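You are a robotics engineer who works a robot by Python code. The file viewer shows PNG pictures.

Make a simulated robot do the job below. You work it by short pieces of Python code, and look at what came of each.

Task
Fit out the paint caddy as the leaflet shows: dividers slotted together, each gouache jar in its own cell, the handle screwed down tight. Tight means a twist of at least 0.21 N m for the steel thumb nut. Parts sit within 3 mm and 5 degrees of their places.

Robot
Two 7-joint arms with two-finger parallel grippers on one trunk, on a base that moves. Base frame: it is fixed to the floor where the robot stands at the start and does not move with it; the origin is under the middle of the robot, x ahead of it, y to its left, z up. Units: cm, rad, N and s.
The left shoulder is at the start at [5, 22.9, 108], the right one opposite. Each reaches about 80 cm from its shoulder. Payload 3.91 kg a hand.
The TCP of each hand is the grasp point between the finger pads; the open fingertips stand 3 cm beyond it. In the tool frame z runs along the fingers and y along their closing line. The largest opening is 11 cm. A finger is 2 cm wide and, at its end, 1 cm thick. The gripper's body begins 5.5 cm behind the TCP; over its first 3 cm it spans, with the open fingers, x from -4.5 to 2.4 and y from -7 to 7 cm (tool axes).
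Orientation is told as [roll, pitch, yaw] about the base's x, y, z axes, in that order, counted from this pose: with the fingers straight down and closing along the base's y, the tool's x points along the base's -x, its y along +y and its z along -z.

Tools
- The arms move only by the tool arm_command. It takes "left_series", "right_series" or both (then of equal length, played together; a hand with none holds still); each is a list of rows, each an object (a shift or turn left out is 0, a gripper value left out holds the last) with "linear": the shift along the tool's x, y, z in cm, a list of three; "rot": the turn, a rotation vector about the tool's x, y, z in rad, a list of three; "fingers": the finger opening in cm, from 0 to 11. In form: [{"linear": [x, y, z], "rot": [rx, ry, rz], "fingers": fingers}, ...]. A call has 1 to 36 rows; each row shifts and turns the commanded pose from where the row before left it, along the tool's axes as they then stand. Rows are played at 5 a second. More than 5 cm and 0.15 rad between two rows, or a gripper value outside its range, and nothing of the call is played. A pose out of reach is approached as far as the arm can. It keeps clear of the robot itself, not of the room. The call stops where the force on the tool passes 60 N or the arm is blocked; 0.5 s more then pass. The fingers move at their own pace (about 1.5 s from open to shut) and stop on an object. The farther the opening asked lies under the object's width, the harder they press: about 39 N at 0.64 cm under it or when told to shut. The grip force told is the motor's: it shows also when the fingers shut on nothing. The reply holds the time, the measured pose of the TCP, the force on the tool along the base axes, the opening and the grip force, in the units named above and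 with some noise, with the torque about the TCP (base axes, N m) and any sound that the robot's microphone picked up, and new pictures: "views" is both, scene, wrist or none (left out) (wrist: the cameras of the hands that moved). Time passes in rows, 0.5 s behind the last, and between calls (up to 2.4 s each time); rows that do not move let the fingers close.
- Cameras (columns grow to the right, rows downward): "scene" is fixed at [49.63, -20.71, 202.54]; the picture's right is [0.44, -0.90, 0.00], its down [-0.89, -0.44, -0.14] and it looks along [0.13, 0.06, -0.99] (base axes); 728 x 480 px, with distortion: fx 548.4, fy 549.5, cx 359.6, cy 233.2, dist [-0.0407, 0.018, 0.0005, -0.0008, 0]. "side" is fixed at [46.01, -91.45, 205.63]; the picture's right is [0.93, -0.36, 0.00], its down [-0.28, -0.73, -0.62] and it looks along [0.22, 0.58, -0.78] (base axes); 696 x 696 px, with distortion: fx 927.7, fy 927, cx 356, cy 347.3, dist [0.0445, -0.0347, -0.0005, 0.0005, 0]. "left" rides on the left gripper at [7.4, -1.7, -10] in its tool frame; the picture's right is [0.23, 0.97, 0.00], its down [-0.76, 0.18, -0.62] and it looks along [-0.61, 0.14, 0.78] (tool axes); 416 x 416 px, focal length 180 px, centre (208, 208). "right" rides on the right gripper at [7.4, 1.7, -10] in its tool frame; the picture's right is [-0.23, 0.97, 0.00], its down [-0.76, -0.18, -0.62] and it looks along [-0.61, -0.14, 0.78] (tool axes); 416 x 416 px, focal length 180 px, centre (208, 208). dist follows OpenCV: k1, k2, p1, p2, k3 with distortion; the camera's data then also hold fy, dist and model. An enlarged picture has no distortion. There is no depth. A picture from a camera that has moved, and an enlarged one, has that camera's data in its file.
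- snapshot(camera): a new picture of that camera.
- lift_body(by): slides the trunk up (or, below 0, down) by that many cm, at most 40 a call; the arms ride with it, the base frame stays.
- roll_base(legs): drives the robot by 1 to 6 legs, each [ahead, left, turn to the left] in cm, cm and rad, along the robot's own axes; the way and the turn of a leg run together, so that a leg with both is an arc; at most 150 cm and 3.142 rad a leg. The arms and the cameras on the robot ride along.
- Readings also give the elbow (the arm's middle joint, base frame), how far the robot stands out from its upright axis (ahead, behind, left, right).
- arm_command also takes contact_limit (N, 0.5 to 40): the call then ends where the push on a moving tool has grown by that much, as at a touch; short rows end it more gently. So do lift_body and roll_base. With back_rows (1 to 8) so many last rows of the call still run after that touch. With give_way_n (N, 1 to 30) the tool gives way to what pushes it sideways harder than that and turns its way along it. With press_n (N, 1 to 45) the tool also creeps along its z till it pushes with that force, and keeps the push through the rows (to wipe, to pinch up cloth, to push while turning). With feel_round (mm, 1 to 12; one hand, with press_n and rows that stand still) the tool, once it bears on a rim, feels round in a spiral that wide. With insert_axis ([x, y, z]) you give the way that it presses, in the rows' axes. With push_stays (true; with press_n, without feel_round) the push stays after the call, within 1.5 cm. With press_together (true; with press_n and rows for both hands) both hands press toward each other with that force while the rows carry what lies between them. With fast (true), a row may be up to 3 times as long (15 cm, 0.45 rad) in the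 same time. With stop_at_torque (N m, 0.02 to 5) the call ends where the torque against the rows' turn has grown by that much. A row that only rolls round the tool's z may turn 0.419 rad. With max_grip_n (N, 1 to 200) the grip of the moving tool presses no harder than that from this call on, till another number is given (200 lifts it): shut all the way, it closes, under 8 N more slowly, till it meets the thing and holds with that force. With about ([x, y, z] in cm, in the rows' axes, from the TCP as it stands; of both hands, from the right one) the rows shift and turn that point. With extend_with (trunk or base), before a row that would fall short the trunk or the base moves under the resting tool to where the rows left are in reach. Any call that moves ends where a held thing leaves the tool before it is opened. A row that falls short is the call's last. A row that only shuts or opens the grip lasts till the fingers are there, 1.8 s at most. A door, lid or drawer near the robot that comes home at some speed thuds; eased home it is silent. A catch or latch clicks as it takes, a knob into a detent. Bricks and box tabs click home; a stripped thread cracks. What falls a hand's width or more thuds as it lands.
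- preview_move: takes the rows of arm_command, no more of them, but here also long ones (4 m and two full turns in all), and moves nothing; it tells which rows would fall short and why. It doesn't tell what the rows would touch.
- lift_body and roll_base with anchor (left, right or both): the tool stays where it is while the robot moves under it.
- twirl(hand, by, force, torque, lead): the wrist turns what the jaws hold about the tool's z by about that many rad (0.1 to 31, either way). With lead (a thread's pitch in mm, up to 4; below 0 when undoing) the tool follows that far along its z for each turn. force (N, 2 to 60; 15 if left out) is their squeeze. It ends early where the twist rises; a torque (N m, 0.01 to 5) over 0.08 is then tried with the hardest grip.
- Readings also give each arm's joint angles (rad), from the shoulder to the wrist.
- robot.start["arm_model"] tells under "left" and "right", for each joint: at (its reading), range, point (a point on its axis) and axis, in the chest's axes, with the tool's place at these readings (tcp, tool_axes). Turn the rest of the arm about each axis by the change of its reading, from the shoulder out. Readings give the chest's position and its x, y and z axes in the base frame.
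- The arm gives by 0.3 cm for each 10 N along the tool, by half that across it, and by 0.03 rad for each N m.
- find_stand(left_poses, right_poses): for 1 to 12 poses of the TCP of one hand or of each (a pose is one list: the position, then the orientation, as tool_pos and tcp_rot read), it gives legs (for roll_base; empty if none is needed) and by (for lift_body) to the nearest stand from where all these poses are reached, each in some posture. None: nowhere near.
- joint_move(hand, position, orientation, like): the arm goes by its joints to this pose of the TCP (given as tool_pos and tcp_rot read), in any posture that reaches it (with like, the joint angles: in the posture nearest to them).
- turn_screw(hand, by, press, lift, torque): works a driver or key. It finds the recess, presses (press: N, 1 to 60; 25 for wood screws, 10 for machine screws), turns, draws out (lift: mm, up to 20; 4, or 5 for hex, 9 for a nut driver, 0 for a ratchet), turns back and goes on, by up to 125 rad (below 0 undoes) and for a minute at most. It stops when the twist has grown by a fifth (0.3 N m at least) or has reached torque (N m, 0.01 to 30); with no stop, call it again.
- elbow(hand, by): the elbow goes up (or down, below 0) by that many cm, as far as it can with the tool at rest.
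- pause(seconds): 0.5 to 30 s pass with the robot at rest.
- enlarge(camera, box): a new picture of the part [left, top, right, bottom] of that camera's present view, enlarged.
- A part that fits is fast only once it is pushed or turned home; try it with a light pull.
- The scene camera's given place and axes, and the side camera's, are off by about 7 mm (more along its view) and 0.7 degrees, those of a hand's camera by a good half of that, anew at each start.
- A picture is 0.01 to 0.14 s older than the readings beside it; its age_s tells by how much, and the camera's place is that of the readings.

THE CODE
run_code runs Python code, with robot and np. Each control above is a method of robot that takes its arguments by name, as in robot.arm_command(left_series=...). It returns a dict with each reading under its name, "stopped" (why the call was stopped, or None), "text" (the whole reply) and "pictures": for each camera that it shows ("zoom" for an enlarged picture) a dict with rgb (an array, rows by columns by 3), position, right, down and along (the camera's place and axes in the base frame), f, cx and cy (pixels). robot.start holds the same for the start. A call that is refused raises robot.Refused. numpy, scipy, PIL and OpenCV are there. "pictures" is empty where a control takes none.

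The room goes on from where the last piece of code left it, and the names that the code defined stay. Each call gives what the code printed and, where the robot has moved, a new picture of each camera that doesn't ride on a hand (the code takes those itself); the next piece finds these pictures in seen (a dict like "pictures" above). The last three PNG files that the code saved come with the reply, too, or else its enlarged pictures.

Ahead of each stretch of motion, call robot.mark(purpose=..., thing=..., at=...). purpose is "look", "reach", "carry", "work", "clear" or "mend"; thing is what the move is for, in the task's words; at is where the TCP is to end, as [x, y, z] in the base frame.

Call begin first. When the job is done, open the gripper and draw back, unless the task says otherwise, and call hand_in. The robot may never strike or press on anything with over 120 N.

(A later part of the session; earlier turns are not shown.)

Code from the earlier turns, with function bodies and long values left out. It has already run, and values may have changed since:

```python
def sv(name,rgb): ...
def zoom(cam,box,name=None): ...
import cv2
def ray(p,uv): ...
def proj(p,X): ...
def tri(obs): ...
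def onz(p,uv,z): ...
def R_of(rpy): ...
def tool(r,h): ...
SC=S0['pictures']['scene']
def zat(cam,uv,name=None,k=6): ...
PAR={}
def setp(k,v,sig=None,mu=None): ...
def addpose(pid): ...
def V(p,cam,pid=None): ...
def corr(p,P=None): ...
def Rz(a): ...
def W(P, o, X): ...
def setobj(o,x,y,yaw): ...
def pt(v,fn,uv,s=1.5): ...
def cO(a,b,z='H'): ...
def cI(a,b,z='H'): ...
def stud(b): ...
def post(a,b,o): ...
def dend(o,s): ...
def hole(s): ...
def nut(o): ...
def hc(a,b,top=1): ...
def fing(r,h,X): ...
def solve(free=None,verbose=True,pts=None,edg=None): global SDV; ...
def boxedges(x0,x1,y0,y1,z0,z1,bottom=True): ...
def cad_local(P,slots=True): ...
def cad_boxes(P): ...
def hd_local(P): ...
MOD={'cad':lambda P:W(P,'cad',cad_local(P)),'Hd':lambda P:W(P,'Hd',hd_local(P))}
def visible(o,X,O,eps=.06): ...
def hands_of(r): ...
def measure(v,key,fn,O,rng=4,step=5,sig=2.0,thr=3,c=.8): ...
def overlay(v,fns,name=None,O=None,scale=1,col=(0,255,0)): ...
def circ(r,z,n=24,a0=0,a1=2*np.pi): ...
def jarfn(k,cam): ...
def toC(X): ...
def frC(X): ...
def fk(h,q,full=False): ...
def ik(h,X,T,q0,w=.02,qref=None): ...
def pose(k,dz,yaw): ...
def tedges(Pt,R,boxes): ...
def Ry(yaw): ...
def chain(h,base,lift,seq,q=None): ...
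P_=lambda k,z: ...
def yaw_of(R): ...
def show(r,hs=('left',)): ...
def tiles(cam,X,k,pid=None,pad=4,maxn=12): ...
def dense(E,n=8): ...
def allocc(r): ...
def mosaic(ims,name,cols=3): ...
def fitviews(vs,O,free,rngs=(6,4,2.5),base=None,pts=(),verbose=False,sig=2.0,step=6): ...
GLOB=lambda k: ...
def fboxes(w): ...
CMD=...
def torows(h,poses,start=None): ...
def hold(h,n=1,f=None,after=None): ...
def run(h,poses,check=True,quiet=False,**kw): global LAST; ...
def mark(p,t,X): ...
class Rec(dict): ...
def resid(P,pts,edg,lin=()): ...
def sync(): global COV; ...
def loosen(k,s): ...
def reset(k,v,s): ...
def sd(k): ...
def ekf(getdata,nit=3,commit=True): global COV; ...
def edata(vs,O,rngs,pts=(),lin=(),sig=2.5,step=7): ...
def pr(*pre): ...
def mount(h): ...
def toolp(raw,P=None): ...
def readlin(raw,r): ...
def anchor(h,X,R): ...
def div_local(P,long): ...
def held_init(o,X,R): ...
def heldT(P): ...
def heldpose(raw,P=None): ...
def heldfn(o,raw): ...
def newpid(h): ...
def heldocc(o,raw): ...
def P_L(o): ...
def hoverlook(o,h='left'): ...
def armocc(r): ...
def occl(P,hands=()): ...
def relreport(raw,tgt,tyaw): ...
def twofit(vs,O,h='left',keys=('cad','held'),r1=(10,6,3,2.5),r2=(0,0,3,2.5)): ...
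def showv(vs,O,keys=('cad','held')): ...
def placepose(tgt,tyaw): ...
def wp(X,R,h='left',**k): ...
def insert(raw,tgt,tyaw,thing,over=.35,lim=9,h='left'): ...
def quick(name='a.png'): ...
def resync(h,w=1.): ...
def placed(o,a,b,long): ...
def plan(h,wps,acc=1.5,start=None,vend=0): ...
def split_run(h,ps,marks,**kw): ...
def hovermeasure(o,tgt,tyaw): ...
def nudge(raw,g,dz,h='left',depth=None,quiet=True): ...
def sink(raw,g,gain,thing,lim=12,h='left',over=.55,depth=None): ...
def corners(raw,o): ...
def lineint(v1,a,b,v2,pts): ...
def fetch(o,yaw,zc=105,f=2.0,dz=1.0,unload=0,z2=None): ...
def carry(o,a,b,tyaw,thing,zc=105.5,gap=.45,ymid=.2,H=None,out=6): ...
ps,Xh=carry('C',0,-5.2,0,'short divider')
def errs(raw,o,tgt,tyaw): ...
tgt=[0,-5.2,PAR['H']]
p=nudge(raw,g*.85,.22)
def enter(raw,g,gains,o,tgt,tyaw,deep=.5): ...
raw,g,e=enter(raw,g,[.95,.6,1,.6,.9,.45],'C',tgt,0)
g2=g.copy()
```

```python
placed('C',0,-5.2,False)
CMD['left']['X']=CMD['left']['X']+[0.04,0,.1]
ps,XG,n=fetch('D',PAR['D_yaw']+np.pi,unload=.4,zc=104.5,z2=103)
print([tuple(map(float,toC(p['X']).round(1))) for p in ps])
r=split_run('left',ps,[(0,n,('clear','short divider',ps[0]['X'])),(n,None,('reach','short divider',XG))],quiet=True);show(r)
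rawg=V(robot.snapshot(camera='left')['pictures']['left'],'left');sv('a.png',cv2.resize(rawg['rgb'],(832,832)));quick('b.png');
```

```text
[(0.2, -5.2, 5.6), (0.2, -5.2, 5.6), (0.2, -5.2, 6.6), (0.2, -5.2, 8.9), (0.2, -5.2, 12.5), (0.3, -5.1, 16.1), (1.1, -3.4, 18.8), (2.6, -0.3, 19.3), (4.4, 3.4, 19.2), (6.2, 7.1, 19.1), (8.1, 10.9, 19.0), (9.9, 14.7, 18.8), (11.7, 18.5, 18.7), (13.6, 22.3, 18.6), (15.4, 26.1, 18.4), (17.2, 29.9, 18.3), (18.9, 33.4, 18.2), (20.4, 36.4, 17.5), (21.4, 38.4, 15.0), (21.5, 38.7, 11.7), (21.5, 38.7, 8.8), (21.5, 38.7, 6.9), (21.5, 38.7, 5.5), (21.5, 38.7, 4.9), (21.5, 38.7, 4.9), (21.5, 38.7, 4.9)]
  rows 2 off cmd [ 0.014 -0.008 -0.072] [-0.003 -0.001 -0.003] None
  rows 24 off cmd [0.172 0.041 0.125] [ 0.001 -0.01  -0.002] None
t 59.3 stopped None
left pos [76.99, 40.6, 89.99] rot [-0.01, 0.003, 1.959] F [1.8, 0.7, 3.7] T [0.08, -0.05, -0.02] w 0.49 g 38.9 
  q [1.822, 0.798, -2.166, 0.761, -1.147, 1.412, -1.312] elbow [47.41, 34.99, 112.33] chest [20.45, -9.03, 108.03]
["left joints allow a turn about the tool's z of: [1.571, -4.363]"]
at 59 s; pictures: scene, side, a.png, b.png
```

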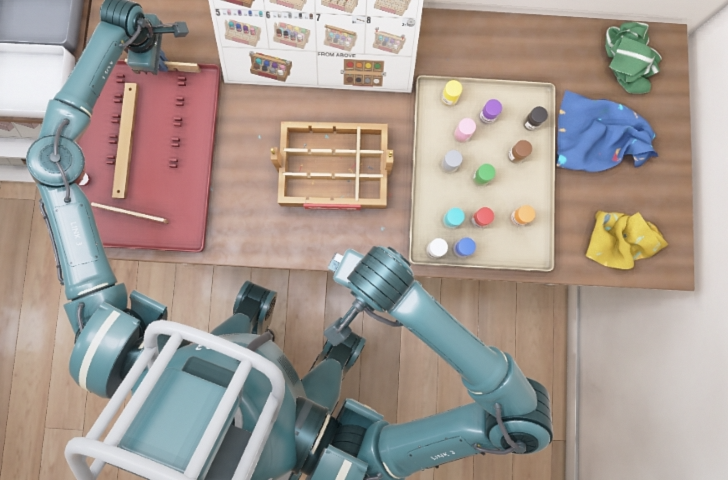

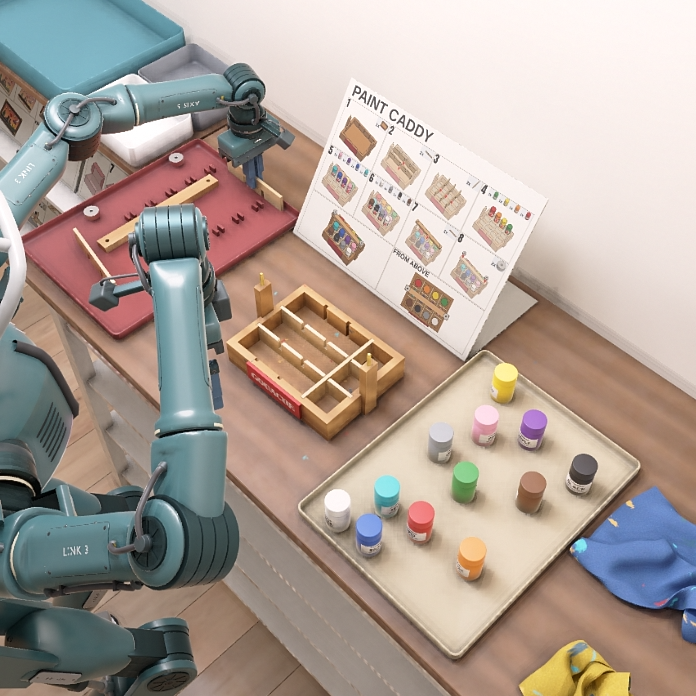

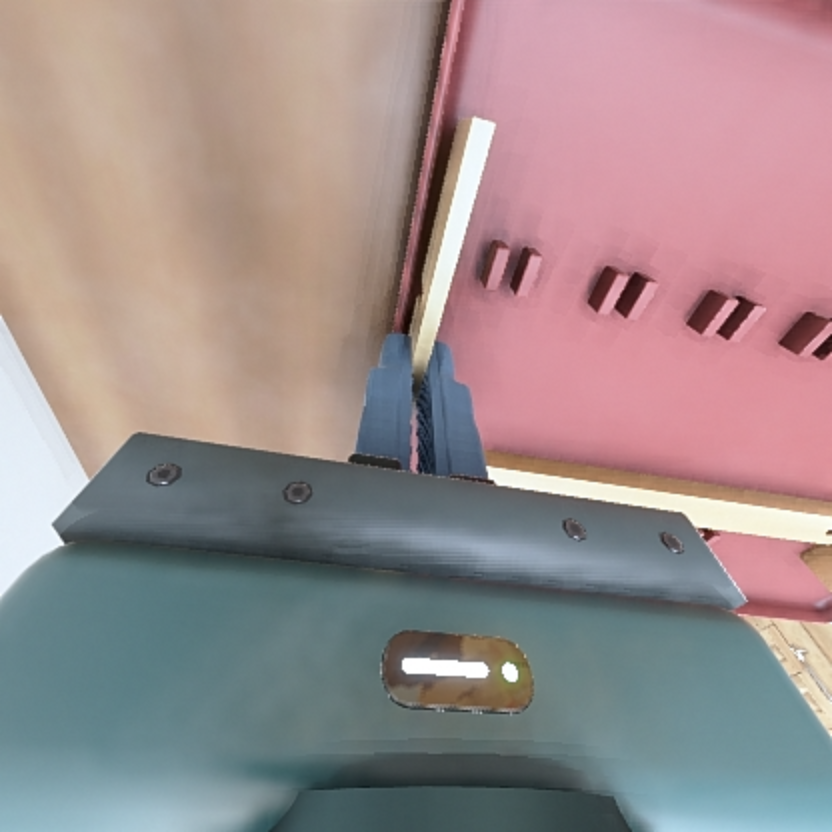

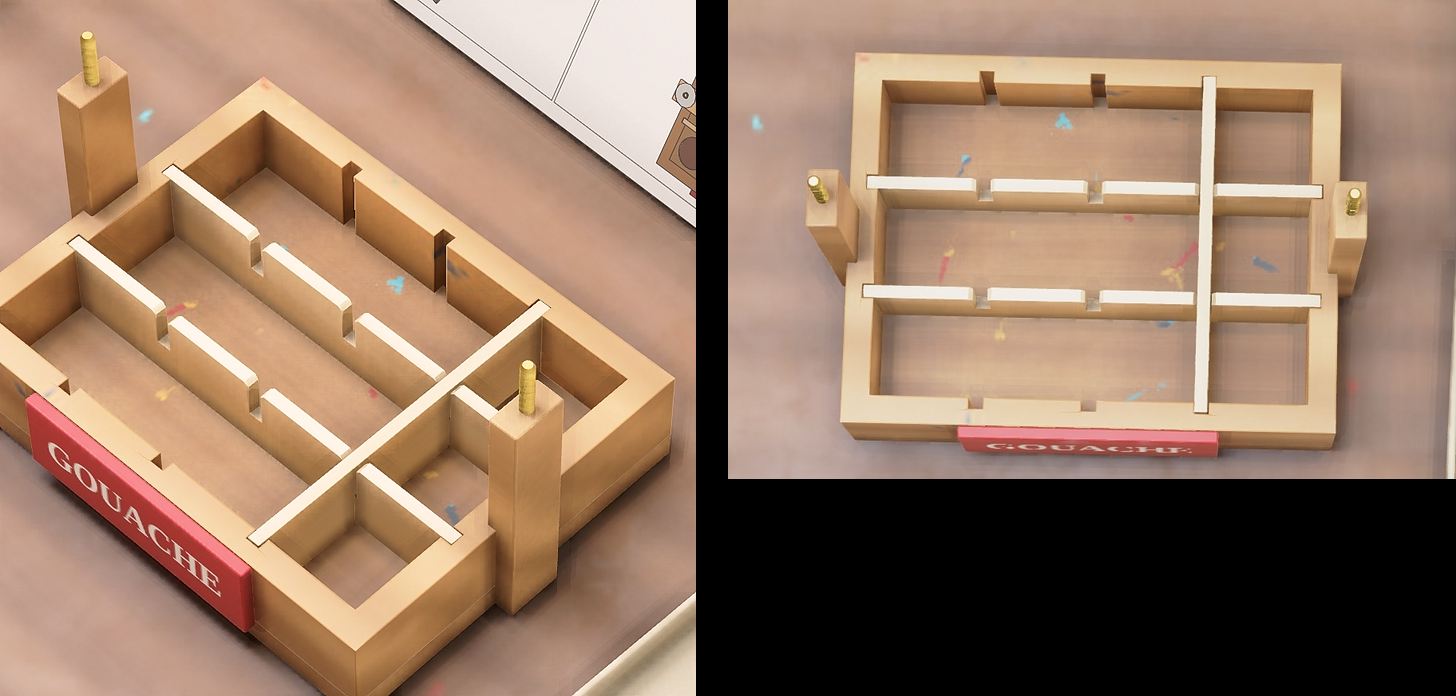

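```python
ps,Xh=carry('D',0,0,0,'short divider',out=4)
print([tuple(map(float,toC(p['X']).round(1))) for p in ps])
mark('carry','short divider',Xh-[0,0,4]);r=run('left',ps);tgt=[0,0,PAR['H']]
raw,vs,O,g=hovermeasure('D',tgt,0);print(errs(raw,'D',tgt,0))
```

```text
anchor by [0.076 0.066 0.09 ] [ 0.001 -0.008 -0.002]
  in hand [0.03  0.103 1.09 ]
[(21.6, 38.7, 6.0), (21.6, 38.7, 8.4), (21.4, 38.3, 11.7), (20.7, 37.0, 15.4), (19.8, 35.5, 18.5), (18.4, 32.9, 20.2), (16.7, 29.9, 20.5), (14.7, 26.2, 20.5), (12.6, 22.6, 20.5), (10.6, 18.9, 20.5), (8.5, 15.2, 20.5), (6.5, 11.6, 20.5), (4.4, 7.9, 20.5), (2.4, 4.3, 20.5), (0.8, 1.3, 19.9), (0.0, 0.0, 17.0), (0.0, -0.0, 14.1), (0.0, -0.0, 12.0), (0.0, -0.0, 10.9), (0.0, -0.0, 10.4), (0.0, -0.0, 9.9), (0.0, -0.0, 9.9)]
t 63.8 stopped None
left pos [73.62, -3.7, 94.87] rot [0.0, 0.002, 0.426] F [0.9, -0.2, 0.3] T [0.0, 0.02, 0.0] w 0.48 g 39.2 
  q [1.895, 0.237, -1.902, 1.262, -1.187, 1.44, -1.773] elbow [54.8, 19.63, 117.03] chest [20.48, -9.03, 108.05]
["left joints allow a turn about the tool's z of: [1.222, -5.061]"]
  rows 22 off cmd [ 0.16  -0.107 -0.061] [-0.001  0.002 -0.005] None
  fit n=6 rms=0.76 prior chi2=2.3
  fit n=2078 rms=0.23 prior chi2=4.7
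cad_x=73.440(0.019) cad_y=-3.614(0.024) cad_yaw=0.431(0.001) zt=84.986(0.078) ztray=85.322(0.086) h_x=-0.062(0.028) h_z=1.101(0.069) h_y=0.006(0.010) h_p=0.000(0.006) h_w=0.002(0.001) h_r=0.001(0.004)
  held vs place [ 0.1178  0.0509  3.9068 -0.0016  0.003  -0.0066] sd [0.015  0.0122 0.053  0.0038 0.0058 0.0016]
  bottom off 0.1070419550538521 0.04517935144550247
[[ 0.107  0.098  0.388]
 [ 0.107 -0.008  0.339]]
at 64 s; pictures: scene, side, a.png, b.png
```

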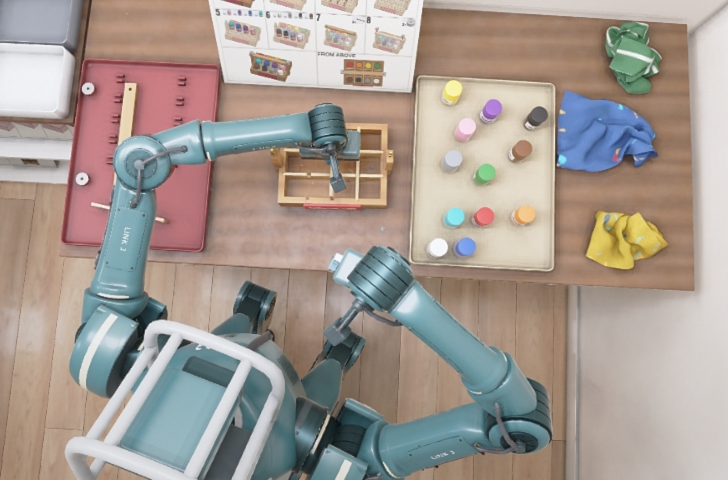

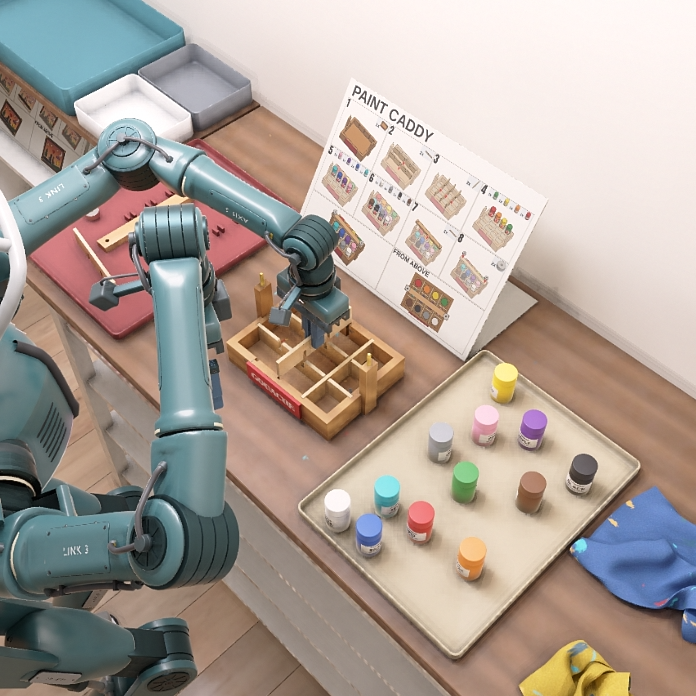

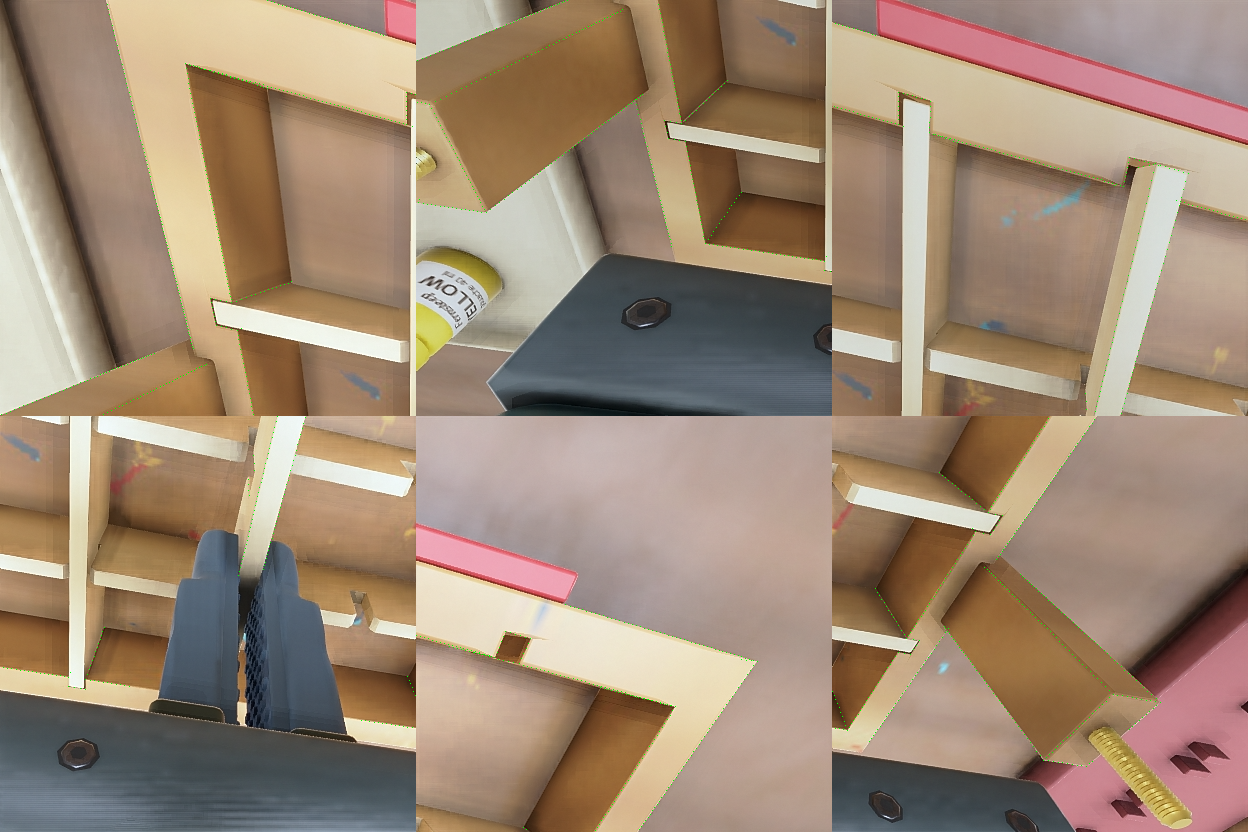

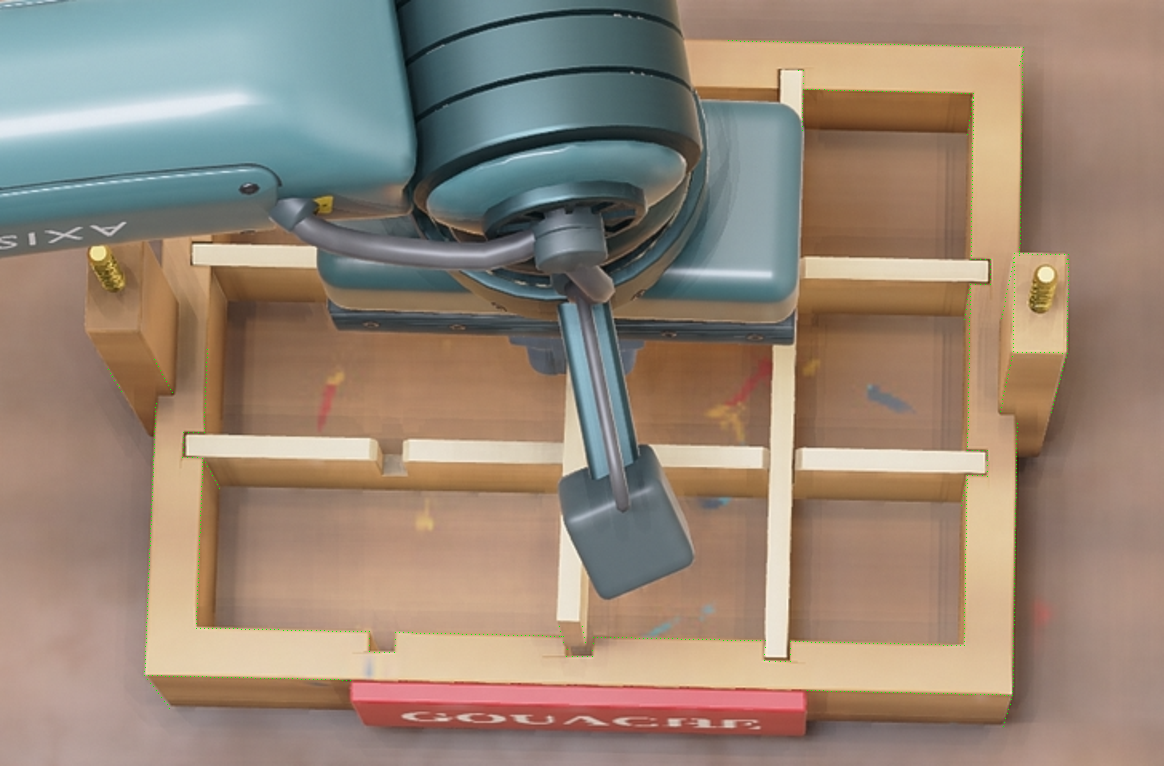

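```python
mark('carry','short divider',Xh-[0,0,4])
p=nudge(raw,g*np.array([.8,.7,1,.7,.8,.5]),.22);r=run('left',[p]+hold('left',1,None,p),quiet=True)
raw,vs,O,g=hovermeasure('D',tgt,0);print(errs(raw,'D',tgt,0))
import os
for f in('a.png','b.png'): os.remove(f)
```

```text
anchor by [ 0.014  0.046 -0.078] [-0.002  0.002 -0.005]
  rows 2 off cmd [ 0.011 -0.029  0.056] [0.001 0.002 0.006] None
  fit n=6 rms=0.59 prior chi2=1.1
  fit n=2072 rms=0.22 prior chi2=4.0
cad_x=73.437(0.019) cad_y=-3.612(0.023) cad_yaw=0.430(0.001) zt=84.987(0.078) ztray=85.325(0.086) h_x=-0.072(0.025) h_z=1.118(0.067) h_y=0.005(0.010) h_p=-0.001(0.005) h_w=0.003(0.001) h_r=0.002(0.004)
  held vs place [ 0.0133  0.0311  3.6947 -0.0021  0.0027  0.0008] sd [0.012  0.0106 0.0486 0.0036 0.0047 0.0014]
  bottom off 0.0038180718383680583 0.023777388598352146
[[0.004 0.017 0.174]
 [0.004 0.03  0.131]]
at 64 s; pictures: scene, side, 364_zoom.png, 365_zoom.png, 367_zoom.png
```

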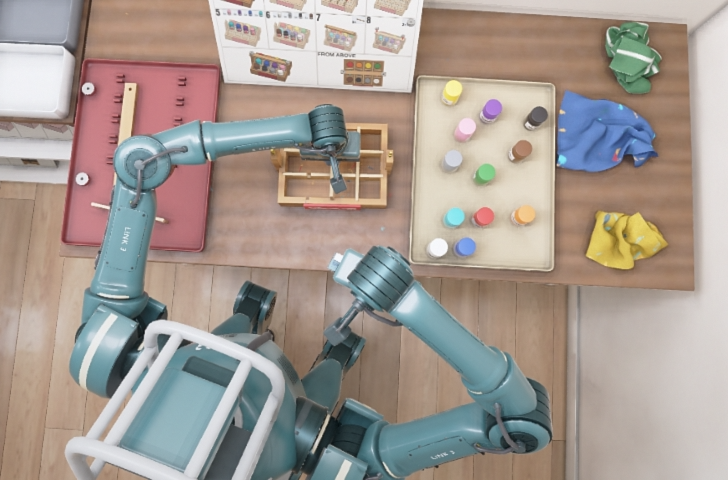

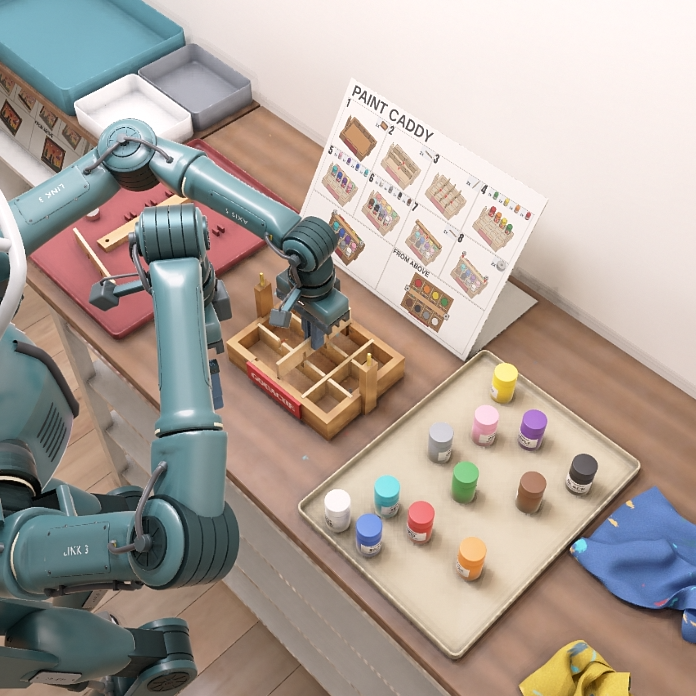

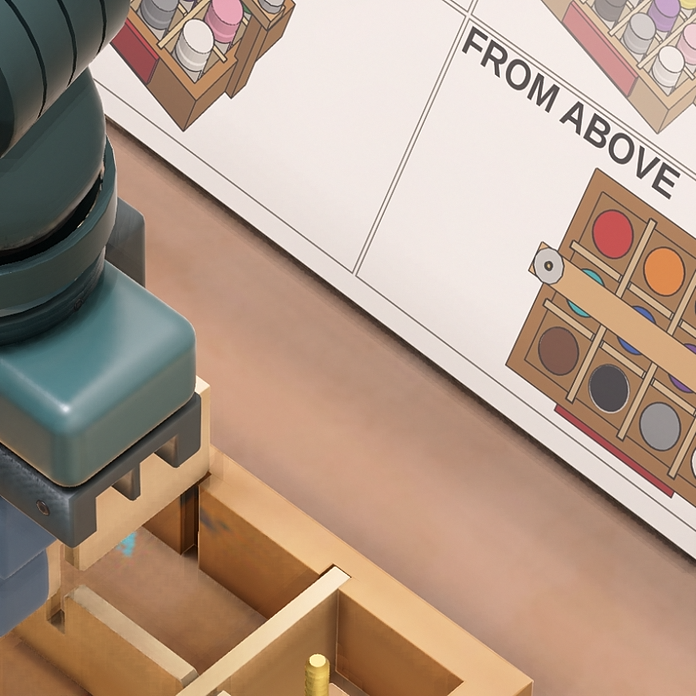

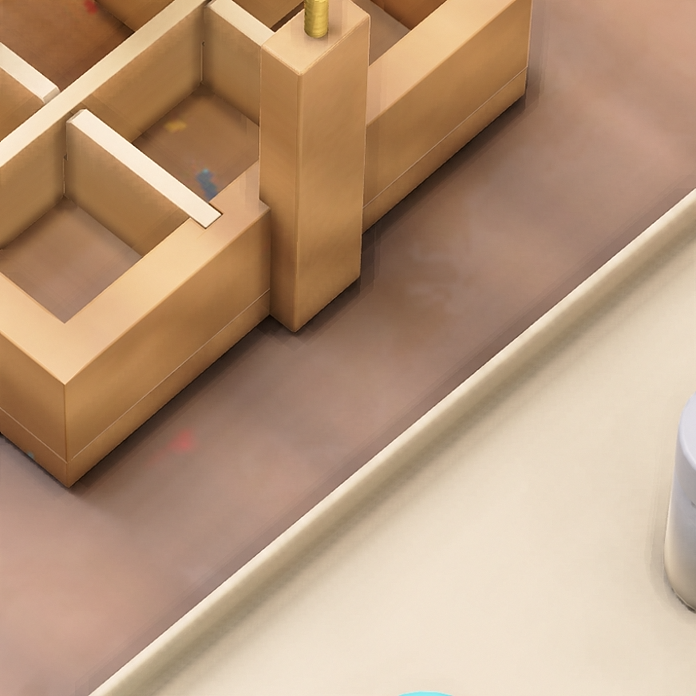

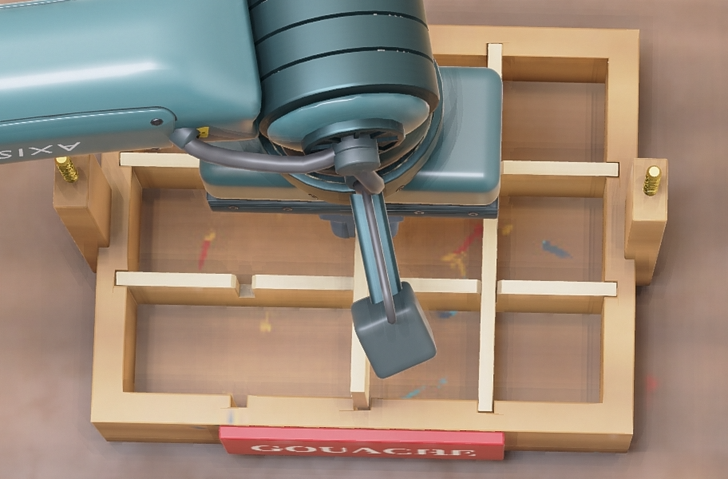

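```python
def finish(o,raw,g,gains,tgt):
    mark('work','short divider',frC([tgt[0],tgt[1],tgt[2]+1]))
    raw,g,e=enter(raw,g,gains,o,tgt,0)
    if e[:,2].max()<-.22:
        g2=g.copy();g2[3:5]=0;r,zfin=sink(raw,g2,.6,'short divider',lim=14,over=.6)
    else: print('NOT IN')
    os.remove('b.png');quick();return raw,g
raw,g=finish('D',raw,g,[.5,.5,1,.5,.5,.3],tgt)
```

```text
anchor by [-0.032  0.001  0.027] [0.    0.001 0.005]
t 65.7 stopped None
left pos [73.53, -3.78, 94.0] rot [0.001, 0.004, 0.439] F [-0.4, 0.1, 0.4] T [0.0, 0.02, 0.05] w 0.48 g 38.5 
  q [1.883, 0.236, -1.908, 1.267, -1.197, 1.424, -1.758] elbow [54.71, 19.54, 116.67] chest [20.47, -9.03, 108.05]
["left joints allow a turn about the tool's z of: [1.222, -5.061]"]
  rows 5 off cmd [ 0.149 -0.158  0.012] [0.001 0.    0.005] None
  fit n=6 rms=0.73 prior chi2=1.8
  fit n=2051 rms=0.23 prior chi2=2.6
cad_x=73.439(0.019) cad_y=-3.612(0.022) cad_yaw=0.430(0.001) zt=84.985(0.077) ztray=85.324(0.085) h_x=-0.070(0.026) h_z=1.120(0.066) h_y=0.003(0.009) h_p=-0.005(0.005) h_w=0.005(0.002) h_r=0.002(0.003)
  held vs place [ 0.0272 -0.0193  3.0309 -0.0024 -0.0004  0.0018] sd [0.0139 0.0098 0.0465 0.0034 0.0054 0.0016]
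  bottom off 0.02858050389822495 -0.027828958113304096
[[ 0.029 -0.042 -0.514]
 [ 0.029 -0.013 -0.507]]
  anchor by [ 0.034 -0.027  0.008] [-0.     0.     0.002]
t 68.3 stopped None
left pos [73.42, -3.69, 90.94] rot [-0.002, 0.0, 0.438] F [-0.8, 0.7, 11.6] T [0.04, 0.1, 0.01] w 0.48 g 39.3 
  q [1.833, 0.237, -1.927, 1.281, -1.234, 1.372, -1.747] elbow [55.17, 19.34, 115.15] chest [20.36, -9.0, 108.02]
["left joints allow a turn about the tool's z of: [1.222, -5.061]"]
  rows 12 off cmd [ 0.025 -0.045  0.574] [ 0.    -0.005  0.002] None
  height over place -0.025581977747734186
at 68 s; pictures: scene, side, a.png
```

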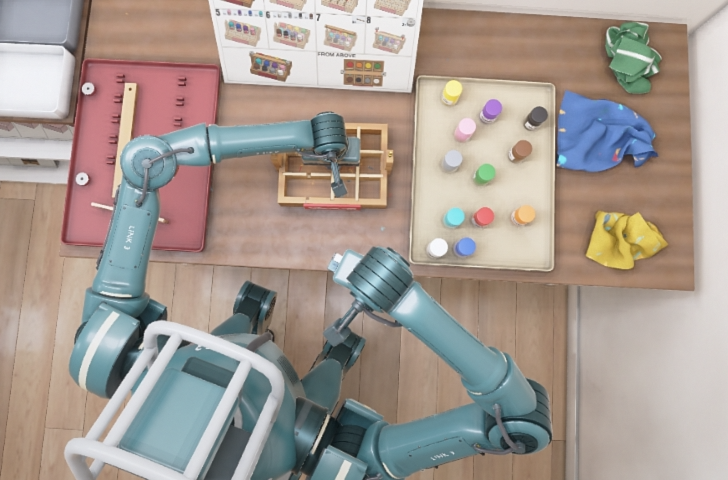

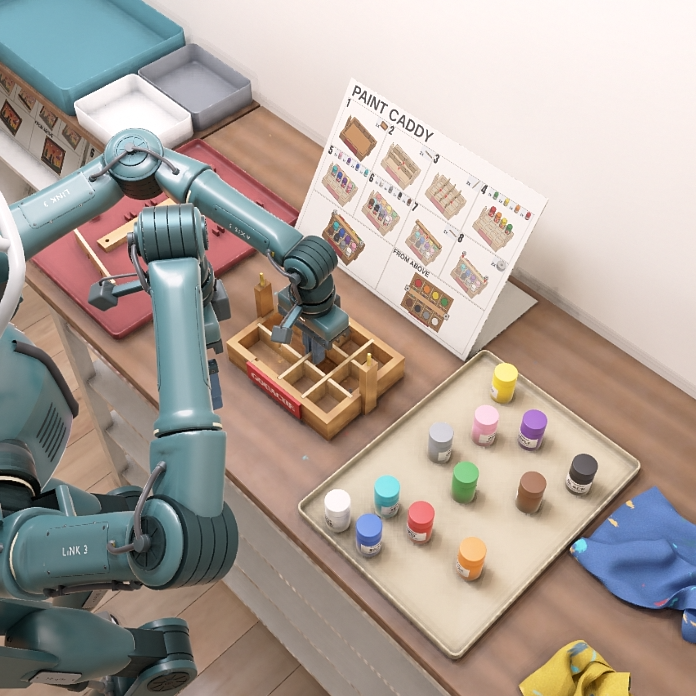

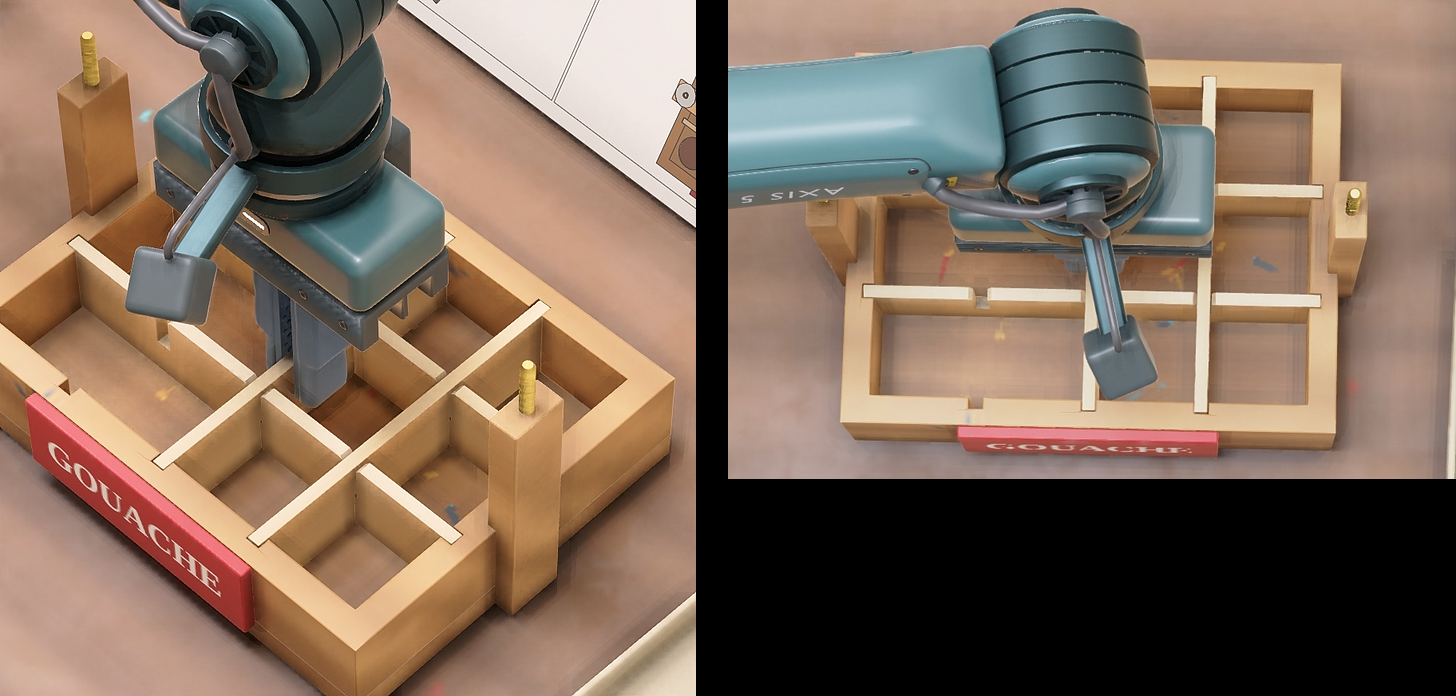

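```python
placed('D',0,0,False)
a=V(zat('scene',(120,195)),'scene');b=V(zat('side',(105,245)),'side')
mosaic([overlay(v,[MOD['E'],MOD['Hd']]) for v in(a,b)],'a.png')
```

```text
at 68 s; pictures: a.png
```

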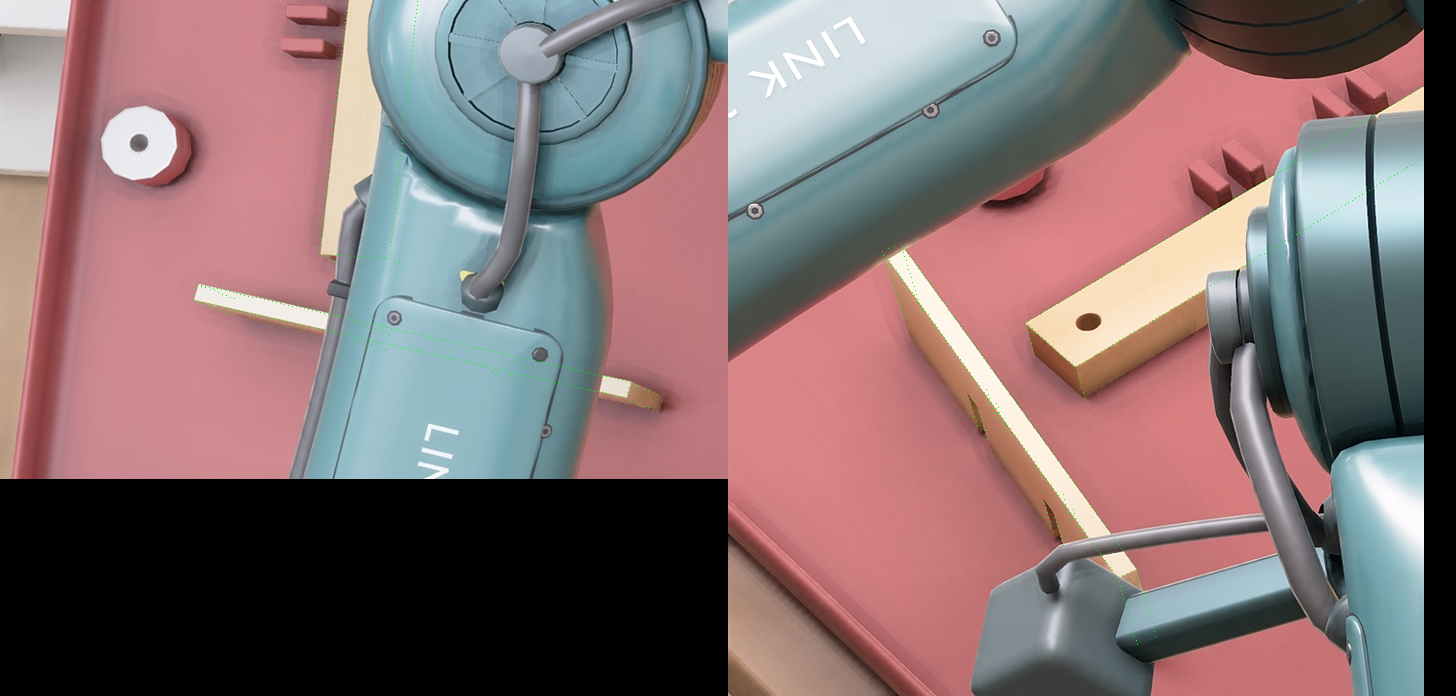

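```python
CMD['left']['X']=CMD['left']['X']+[0.04,0,.1]
ps,XG,n=fetch('E',PAR['E_yaw']+np.pi,unload=.4,zc=104.5,z2=101.5,f=2.2)
print([tuple(map(float,toC(p['X']).round(1))) for p in ps])
r=split_run('left',ps,[(0,n,('clear','short divider',ps[0]['X'])),(n,None,('reach','short divider',XG))],quiet=True);show(r)
rawg=V(robot.snapshot(camera='left')['pictures']['left'],'left');sv('c.png',rawg['rgb'])
if not r['stopped'] and .4<r['left_width']<.62:
    ps,Xh=carry('E',0,5.2,0,'short divider',out=4)
    print([tuple(map(float,toC(p['X']).round(1))) for p in ps])
    mark('carry','short divider',Xh-[0,0,4]);r=run('left',ps);tgt=[0,5.2,PAR['H']]
    raw,vs,O,g=hovermeasure('E',tgt,0);print(errs(raw,'E',tgt,0));os.remove('b.png')
```

```text
[(-0.0, -0.0, 5.9), (-0.0, -0.0, 5.9), (-0.0, -0.0, 6.9), (-0.0, -0.0, 9.3), (-0.0, -0.0, 13.1), (-0.1, 0.3, 16.7), (-0.7, 2.7, 19.0), (-1.6, 6.2, 19.1), (-2.7, 10.4, 18.8), (-3.8, 14.6, 18.5), (-4.9, 18.8, 18.2), (-6.0, 23.0, 17.9), (-7.1, 27.1, 17.6), (-8.2, 31.3, 17.3), (-9.3, 35.5, 17.1), (-10.2, 39.1, 16.7), (-11.0, 42.2, 15.3), (-11.3, 43.4, 12.1), (-11.3, 43.4, 9.0), (-11.3, 43.4, 7.0), (-11.3, 43.4, 5.5), (-11.3, 43.4, 4.9), (-11.3, 43.4, 4.9), (-11.3, 43.4, 4.9)]
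  rows 2 off cmd [ 0.065  0.045 -0.116] [-0.001 -0.002 -0.003] None
  rows 22 off cmd [ 0.119  0.059 -0.115] [-0.002 -0.005 -0.008] None
t 74.2 stopped None
left pos [45.18, 31.15, 89.75] rot [-0.004, 0.003, 1.793] F [0.0, 0.0, -0.2] T [0.01, -0.01, 0.0] w 0.49 g 39.3 
  q [2.056, 1.895, -1.943, 2.382, -1.609, 1.738, -0.841] elbow [18.38, 43.75, 103.88] chest [20.55, -9.07, 108.12]
["left joints allow a turn about the tool's z of: [2.094, -3.84]"]
  anchor by [ 0.032  0.045 -0.105] [-0.001 -0.003 -0.005]
  in hand [0.036 0.044 0.894]
[(-11.3, 43.4, 5.8), (-11.3, 43.4, 8.2), (-11.1, 42.9, 11.5), (-10.7, 41.5, 15.3), (-10.2, 39.9, 18.4), (-9.4, 37.0, 20.2), (-8.4, 33.7, 20.5), (-7.2, 29.7, 20.5), (-6.0, 25.7, 20.5), (-4.8, 21.7, 20.5), (-3.7, 17.7, 20.5), (-2.5, 13.7, 20.5), (-1.3, 9.8, 20.5), (-0.3, 6.5, 19.9), (0.0, 5.2, 16.9), (0.0, 5.2, 13.9), (0.0, 5.2, 11.8), (0.0, 5.2, 10.7), (0.0, 5.2, 10.2), (0.0, 5.2, 9.7), (0.0, 5.2, 9.7)]
t 78.9 stopped None
left pos [71.27, 1.06, 94.49] rot [0.002, -0.003, 0.434] F [-0.4, -0.4, -0.8] T [0.0, -0.01, 0.0] w 0.48 g 39.5 
  q [1.756, 0.442, -1.66, 1.464, -1.405, 1.581, -1.696] elbow [53.7, 25.55, 113.05] chest [20.53, -9.01, 107.84]
["left joints allow a turn about the tool's z of: [1.222, -5.061]"]
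  rows 21 off cmd [-0.033 -0.069 -0.24 ] [ 0.003 -0.002  0.004] None
  fit n=6 rms=0.32 prior chi2=0.4
  fit n=1816 rms=0.22 prior chi2=3.5
cad_x=73.436(0.018) cad_y=-3.613(0.021) cad_yaw=0.430(0.001) zt=84.980(0.073) ztray=85.319(0.082) h_x=0.068(0.078) h_z=0.887(0.066) h_y=0.009(0.010) h_p=0.004(0.006) h_w=0.001(0.002) h_r=-0.000(0.004)
  held vs place [0.0026 0.0437 3.819  0.0024 0.0009 0.0021] sd [0.0762 0.0149 0.0557 0.0041 0.0063 0.0018]
  bottom off -0.0005584148369436105 0.0521916150625796
[[-0.001  0.036  0.285]
 [-0.001  0.069  0.27 ]]
at 79 s; pictures: scene, side, c.png, a.png
```

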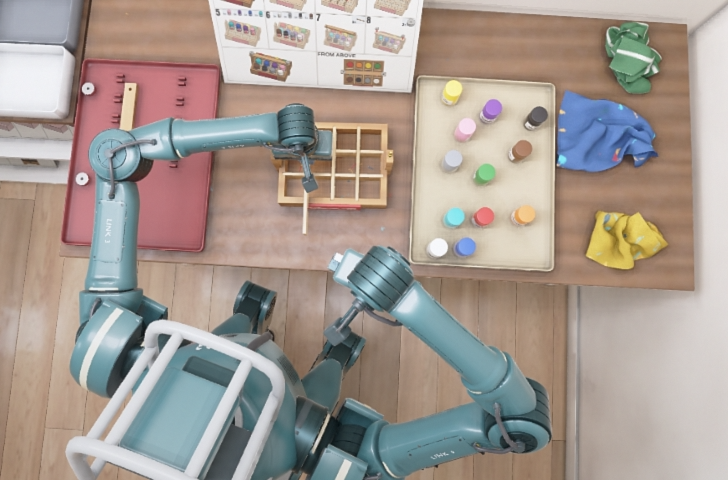

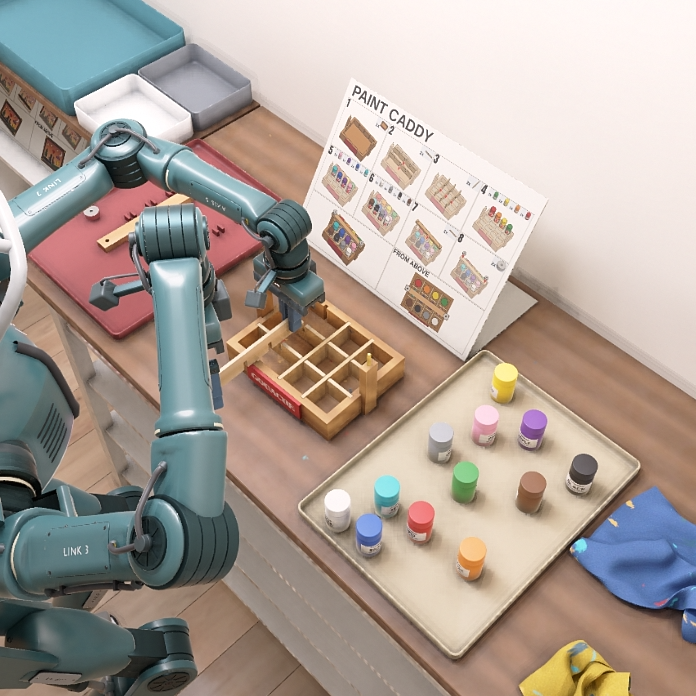

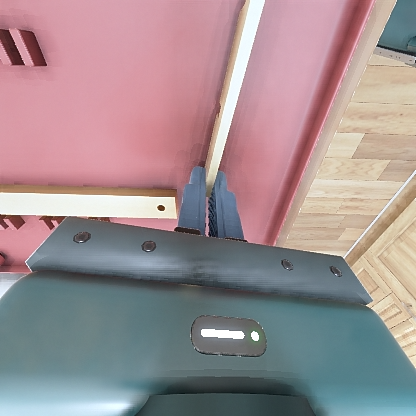

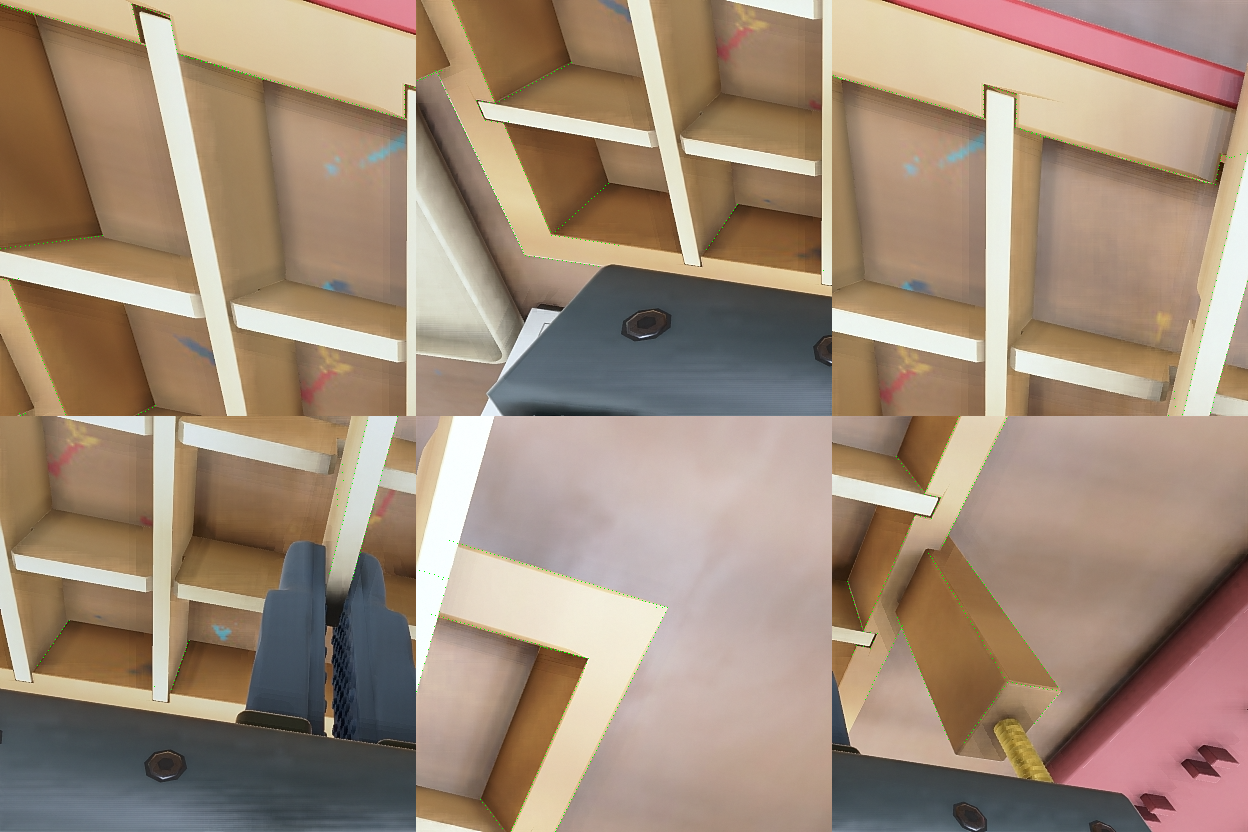

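```python
a=V(zoom('side',[190,255,370,435]),'side');b=V(zoom('scene',[240,95,410,245]),'scene')
overlay(a,[MOD['held']],'a.png',None,1.4);overlay(b,[MOD['held']],'b.png',None,1.4);sv('c.png',cv2.resize(raw['rgb'],(832,832)))
print(PAR['E_x'],PAR['E_y'],proj(corr(SC),W(PAR,'E',[0,0,3.5])))
```

```text
45.067460407231934 31.093814490845045 [127.115 212.033]
at 79 s; pictures: a.png, b.png, c.png
```

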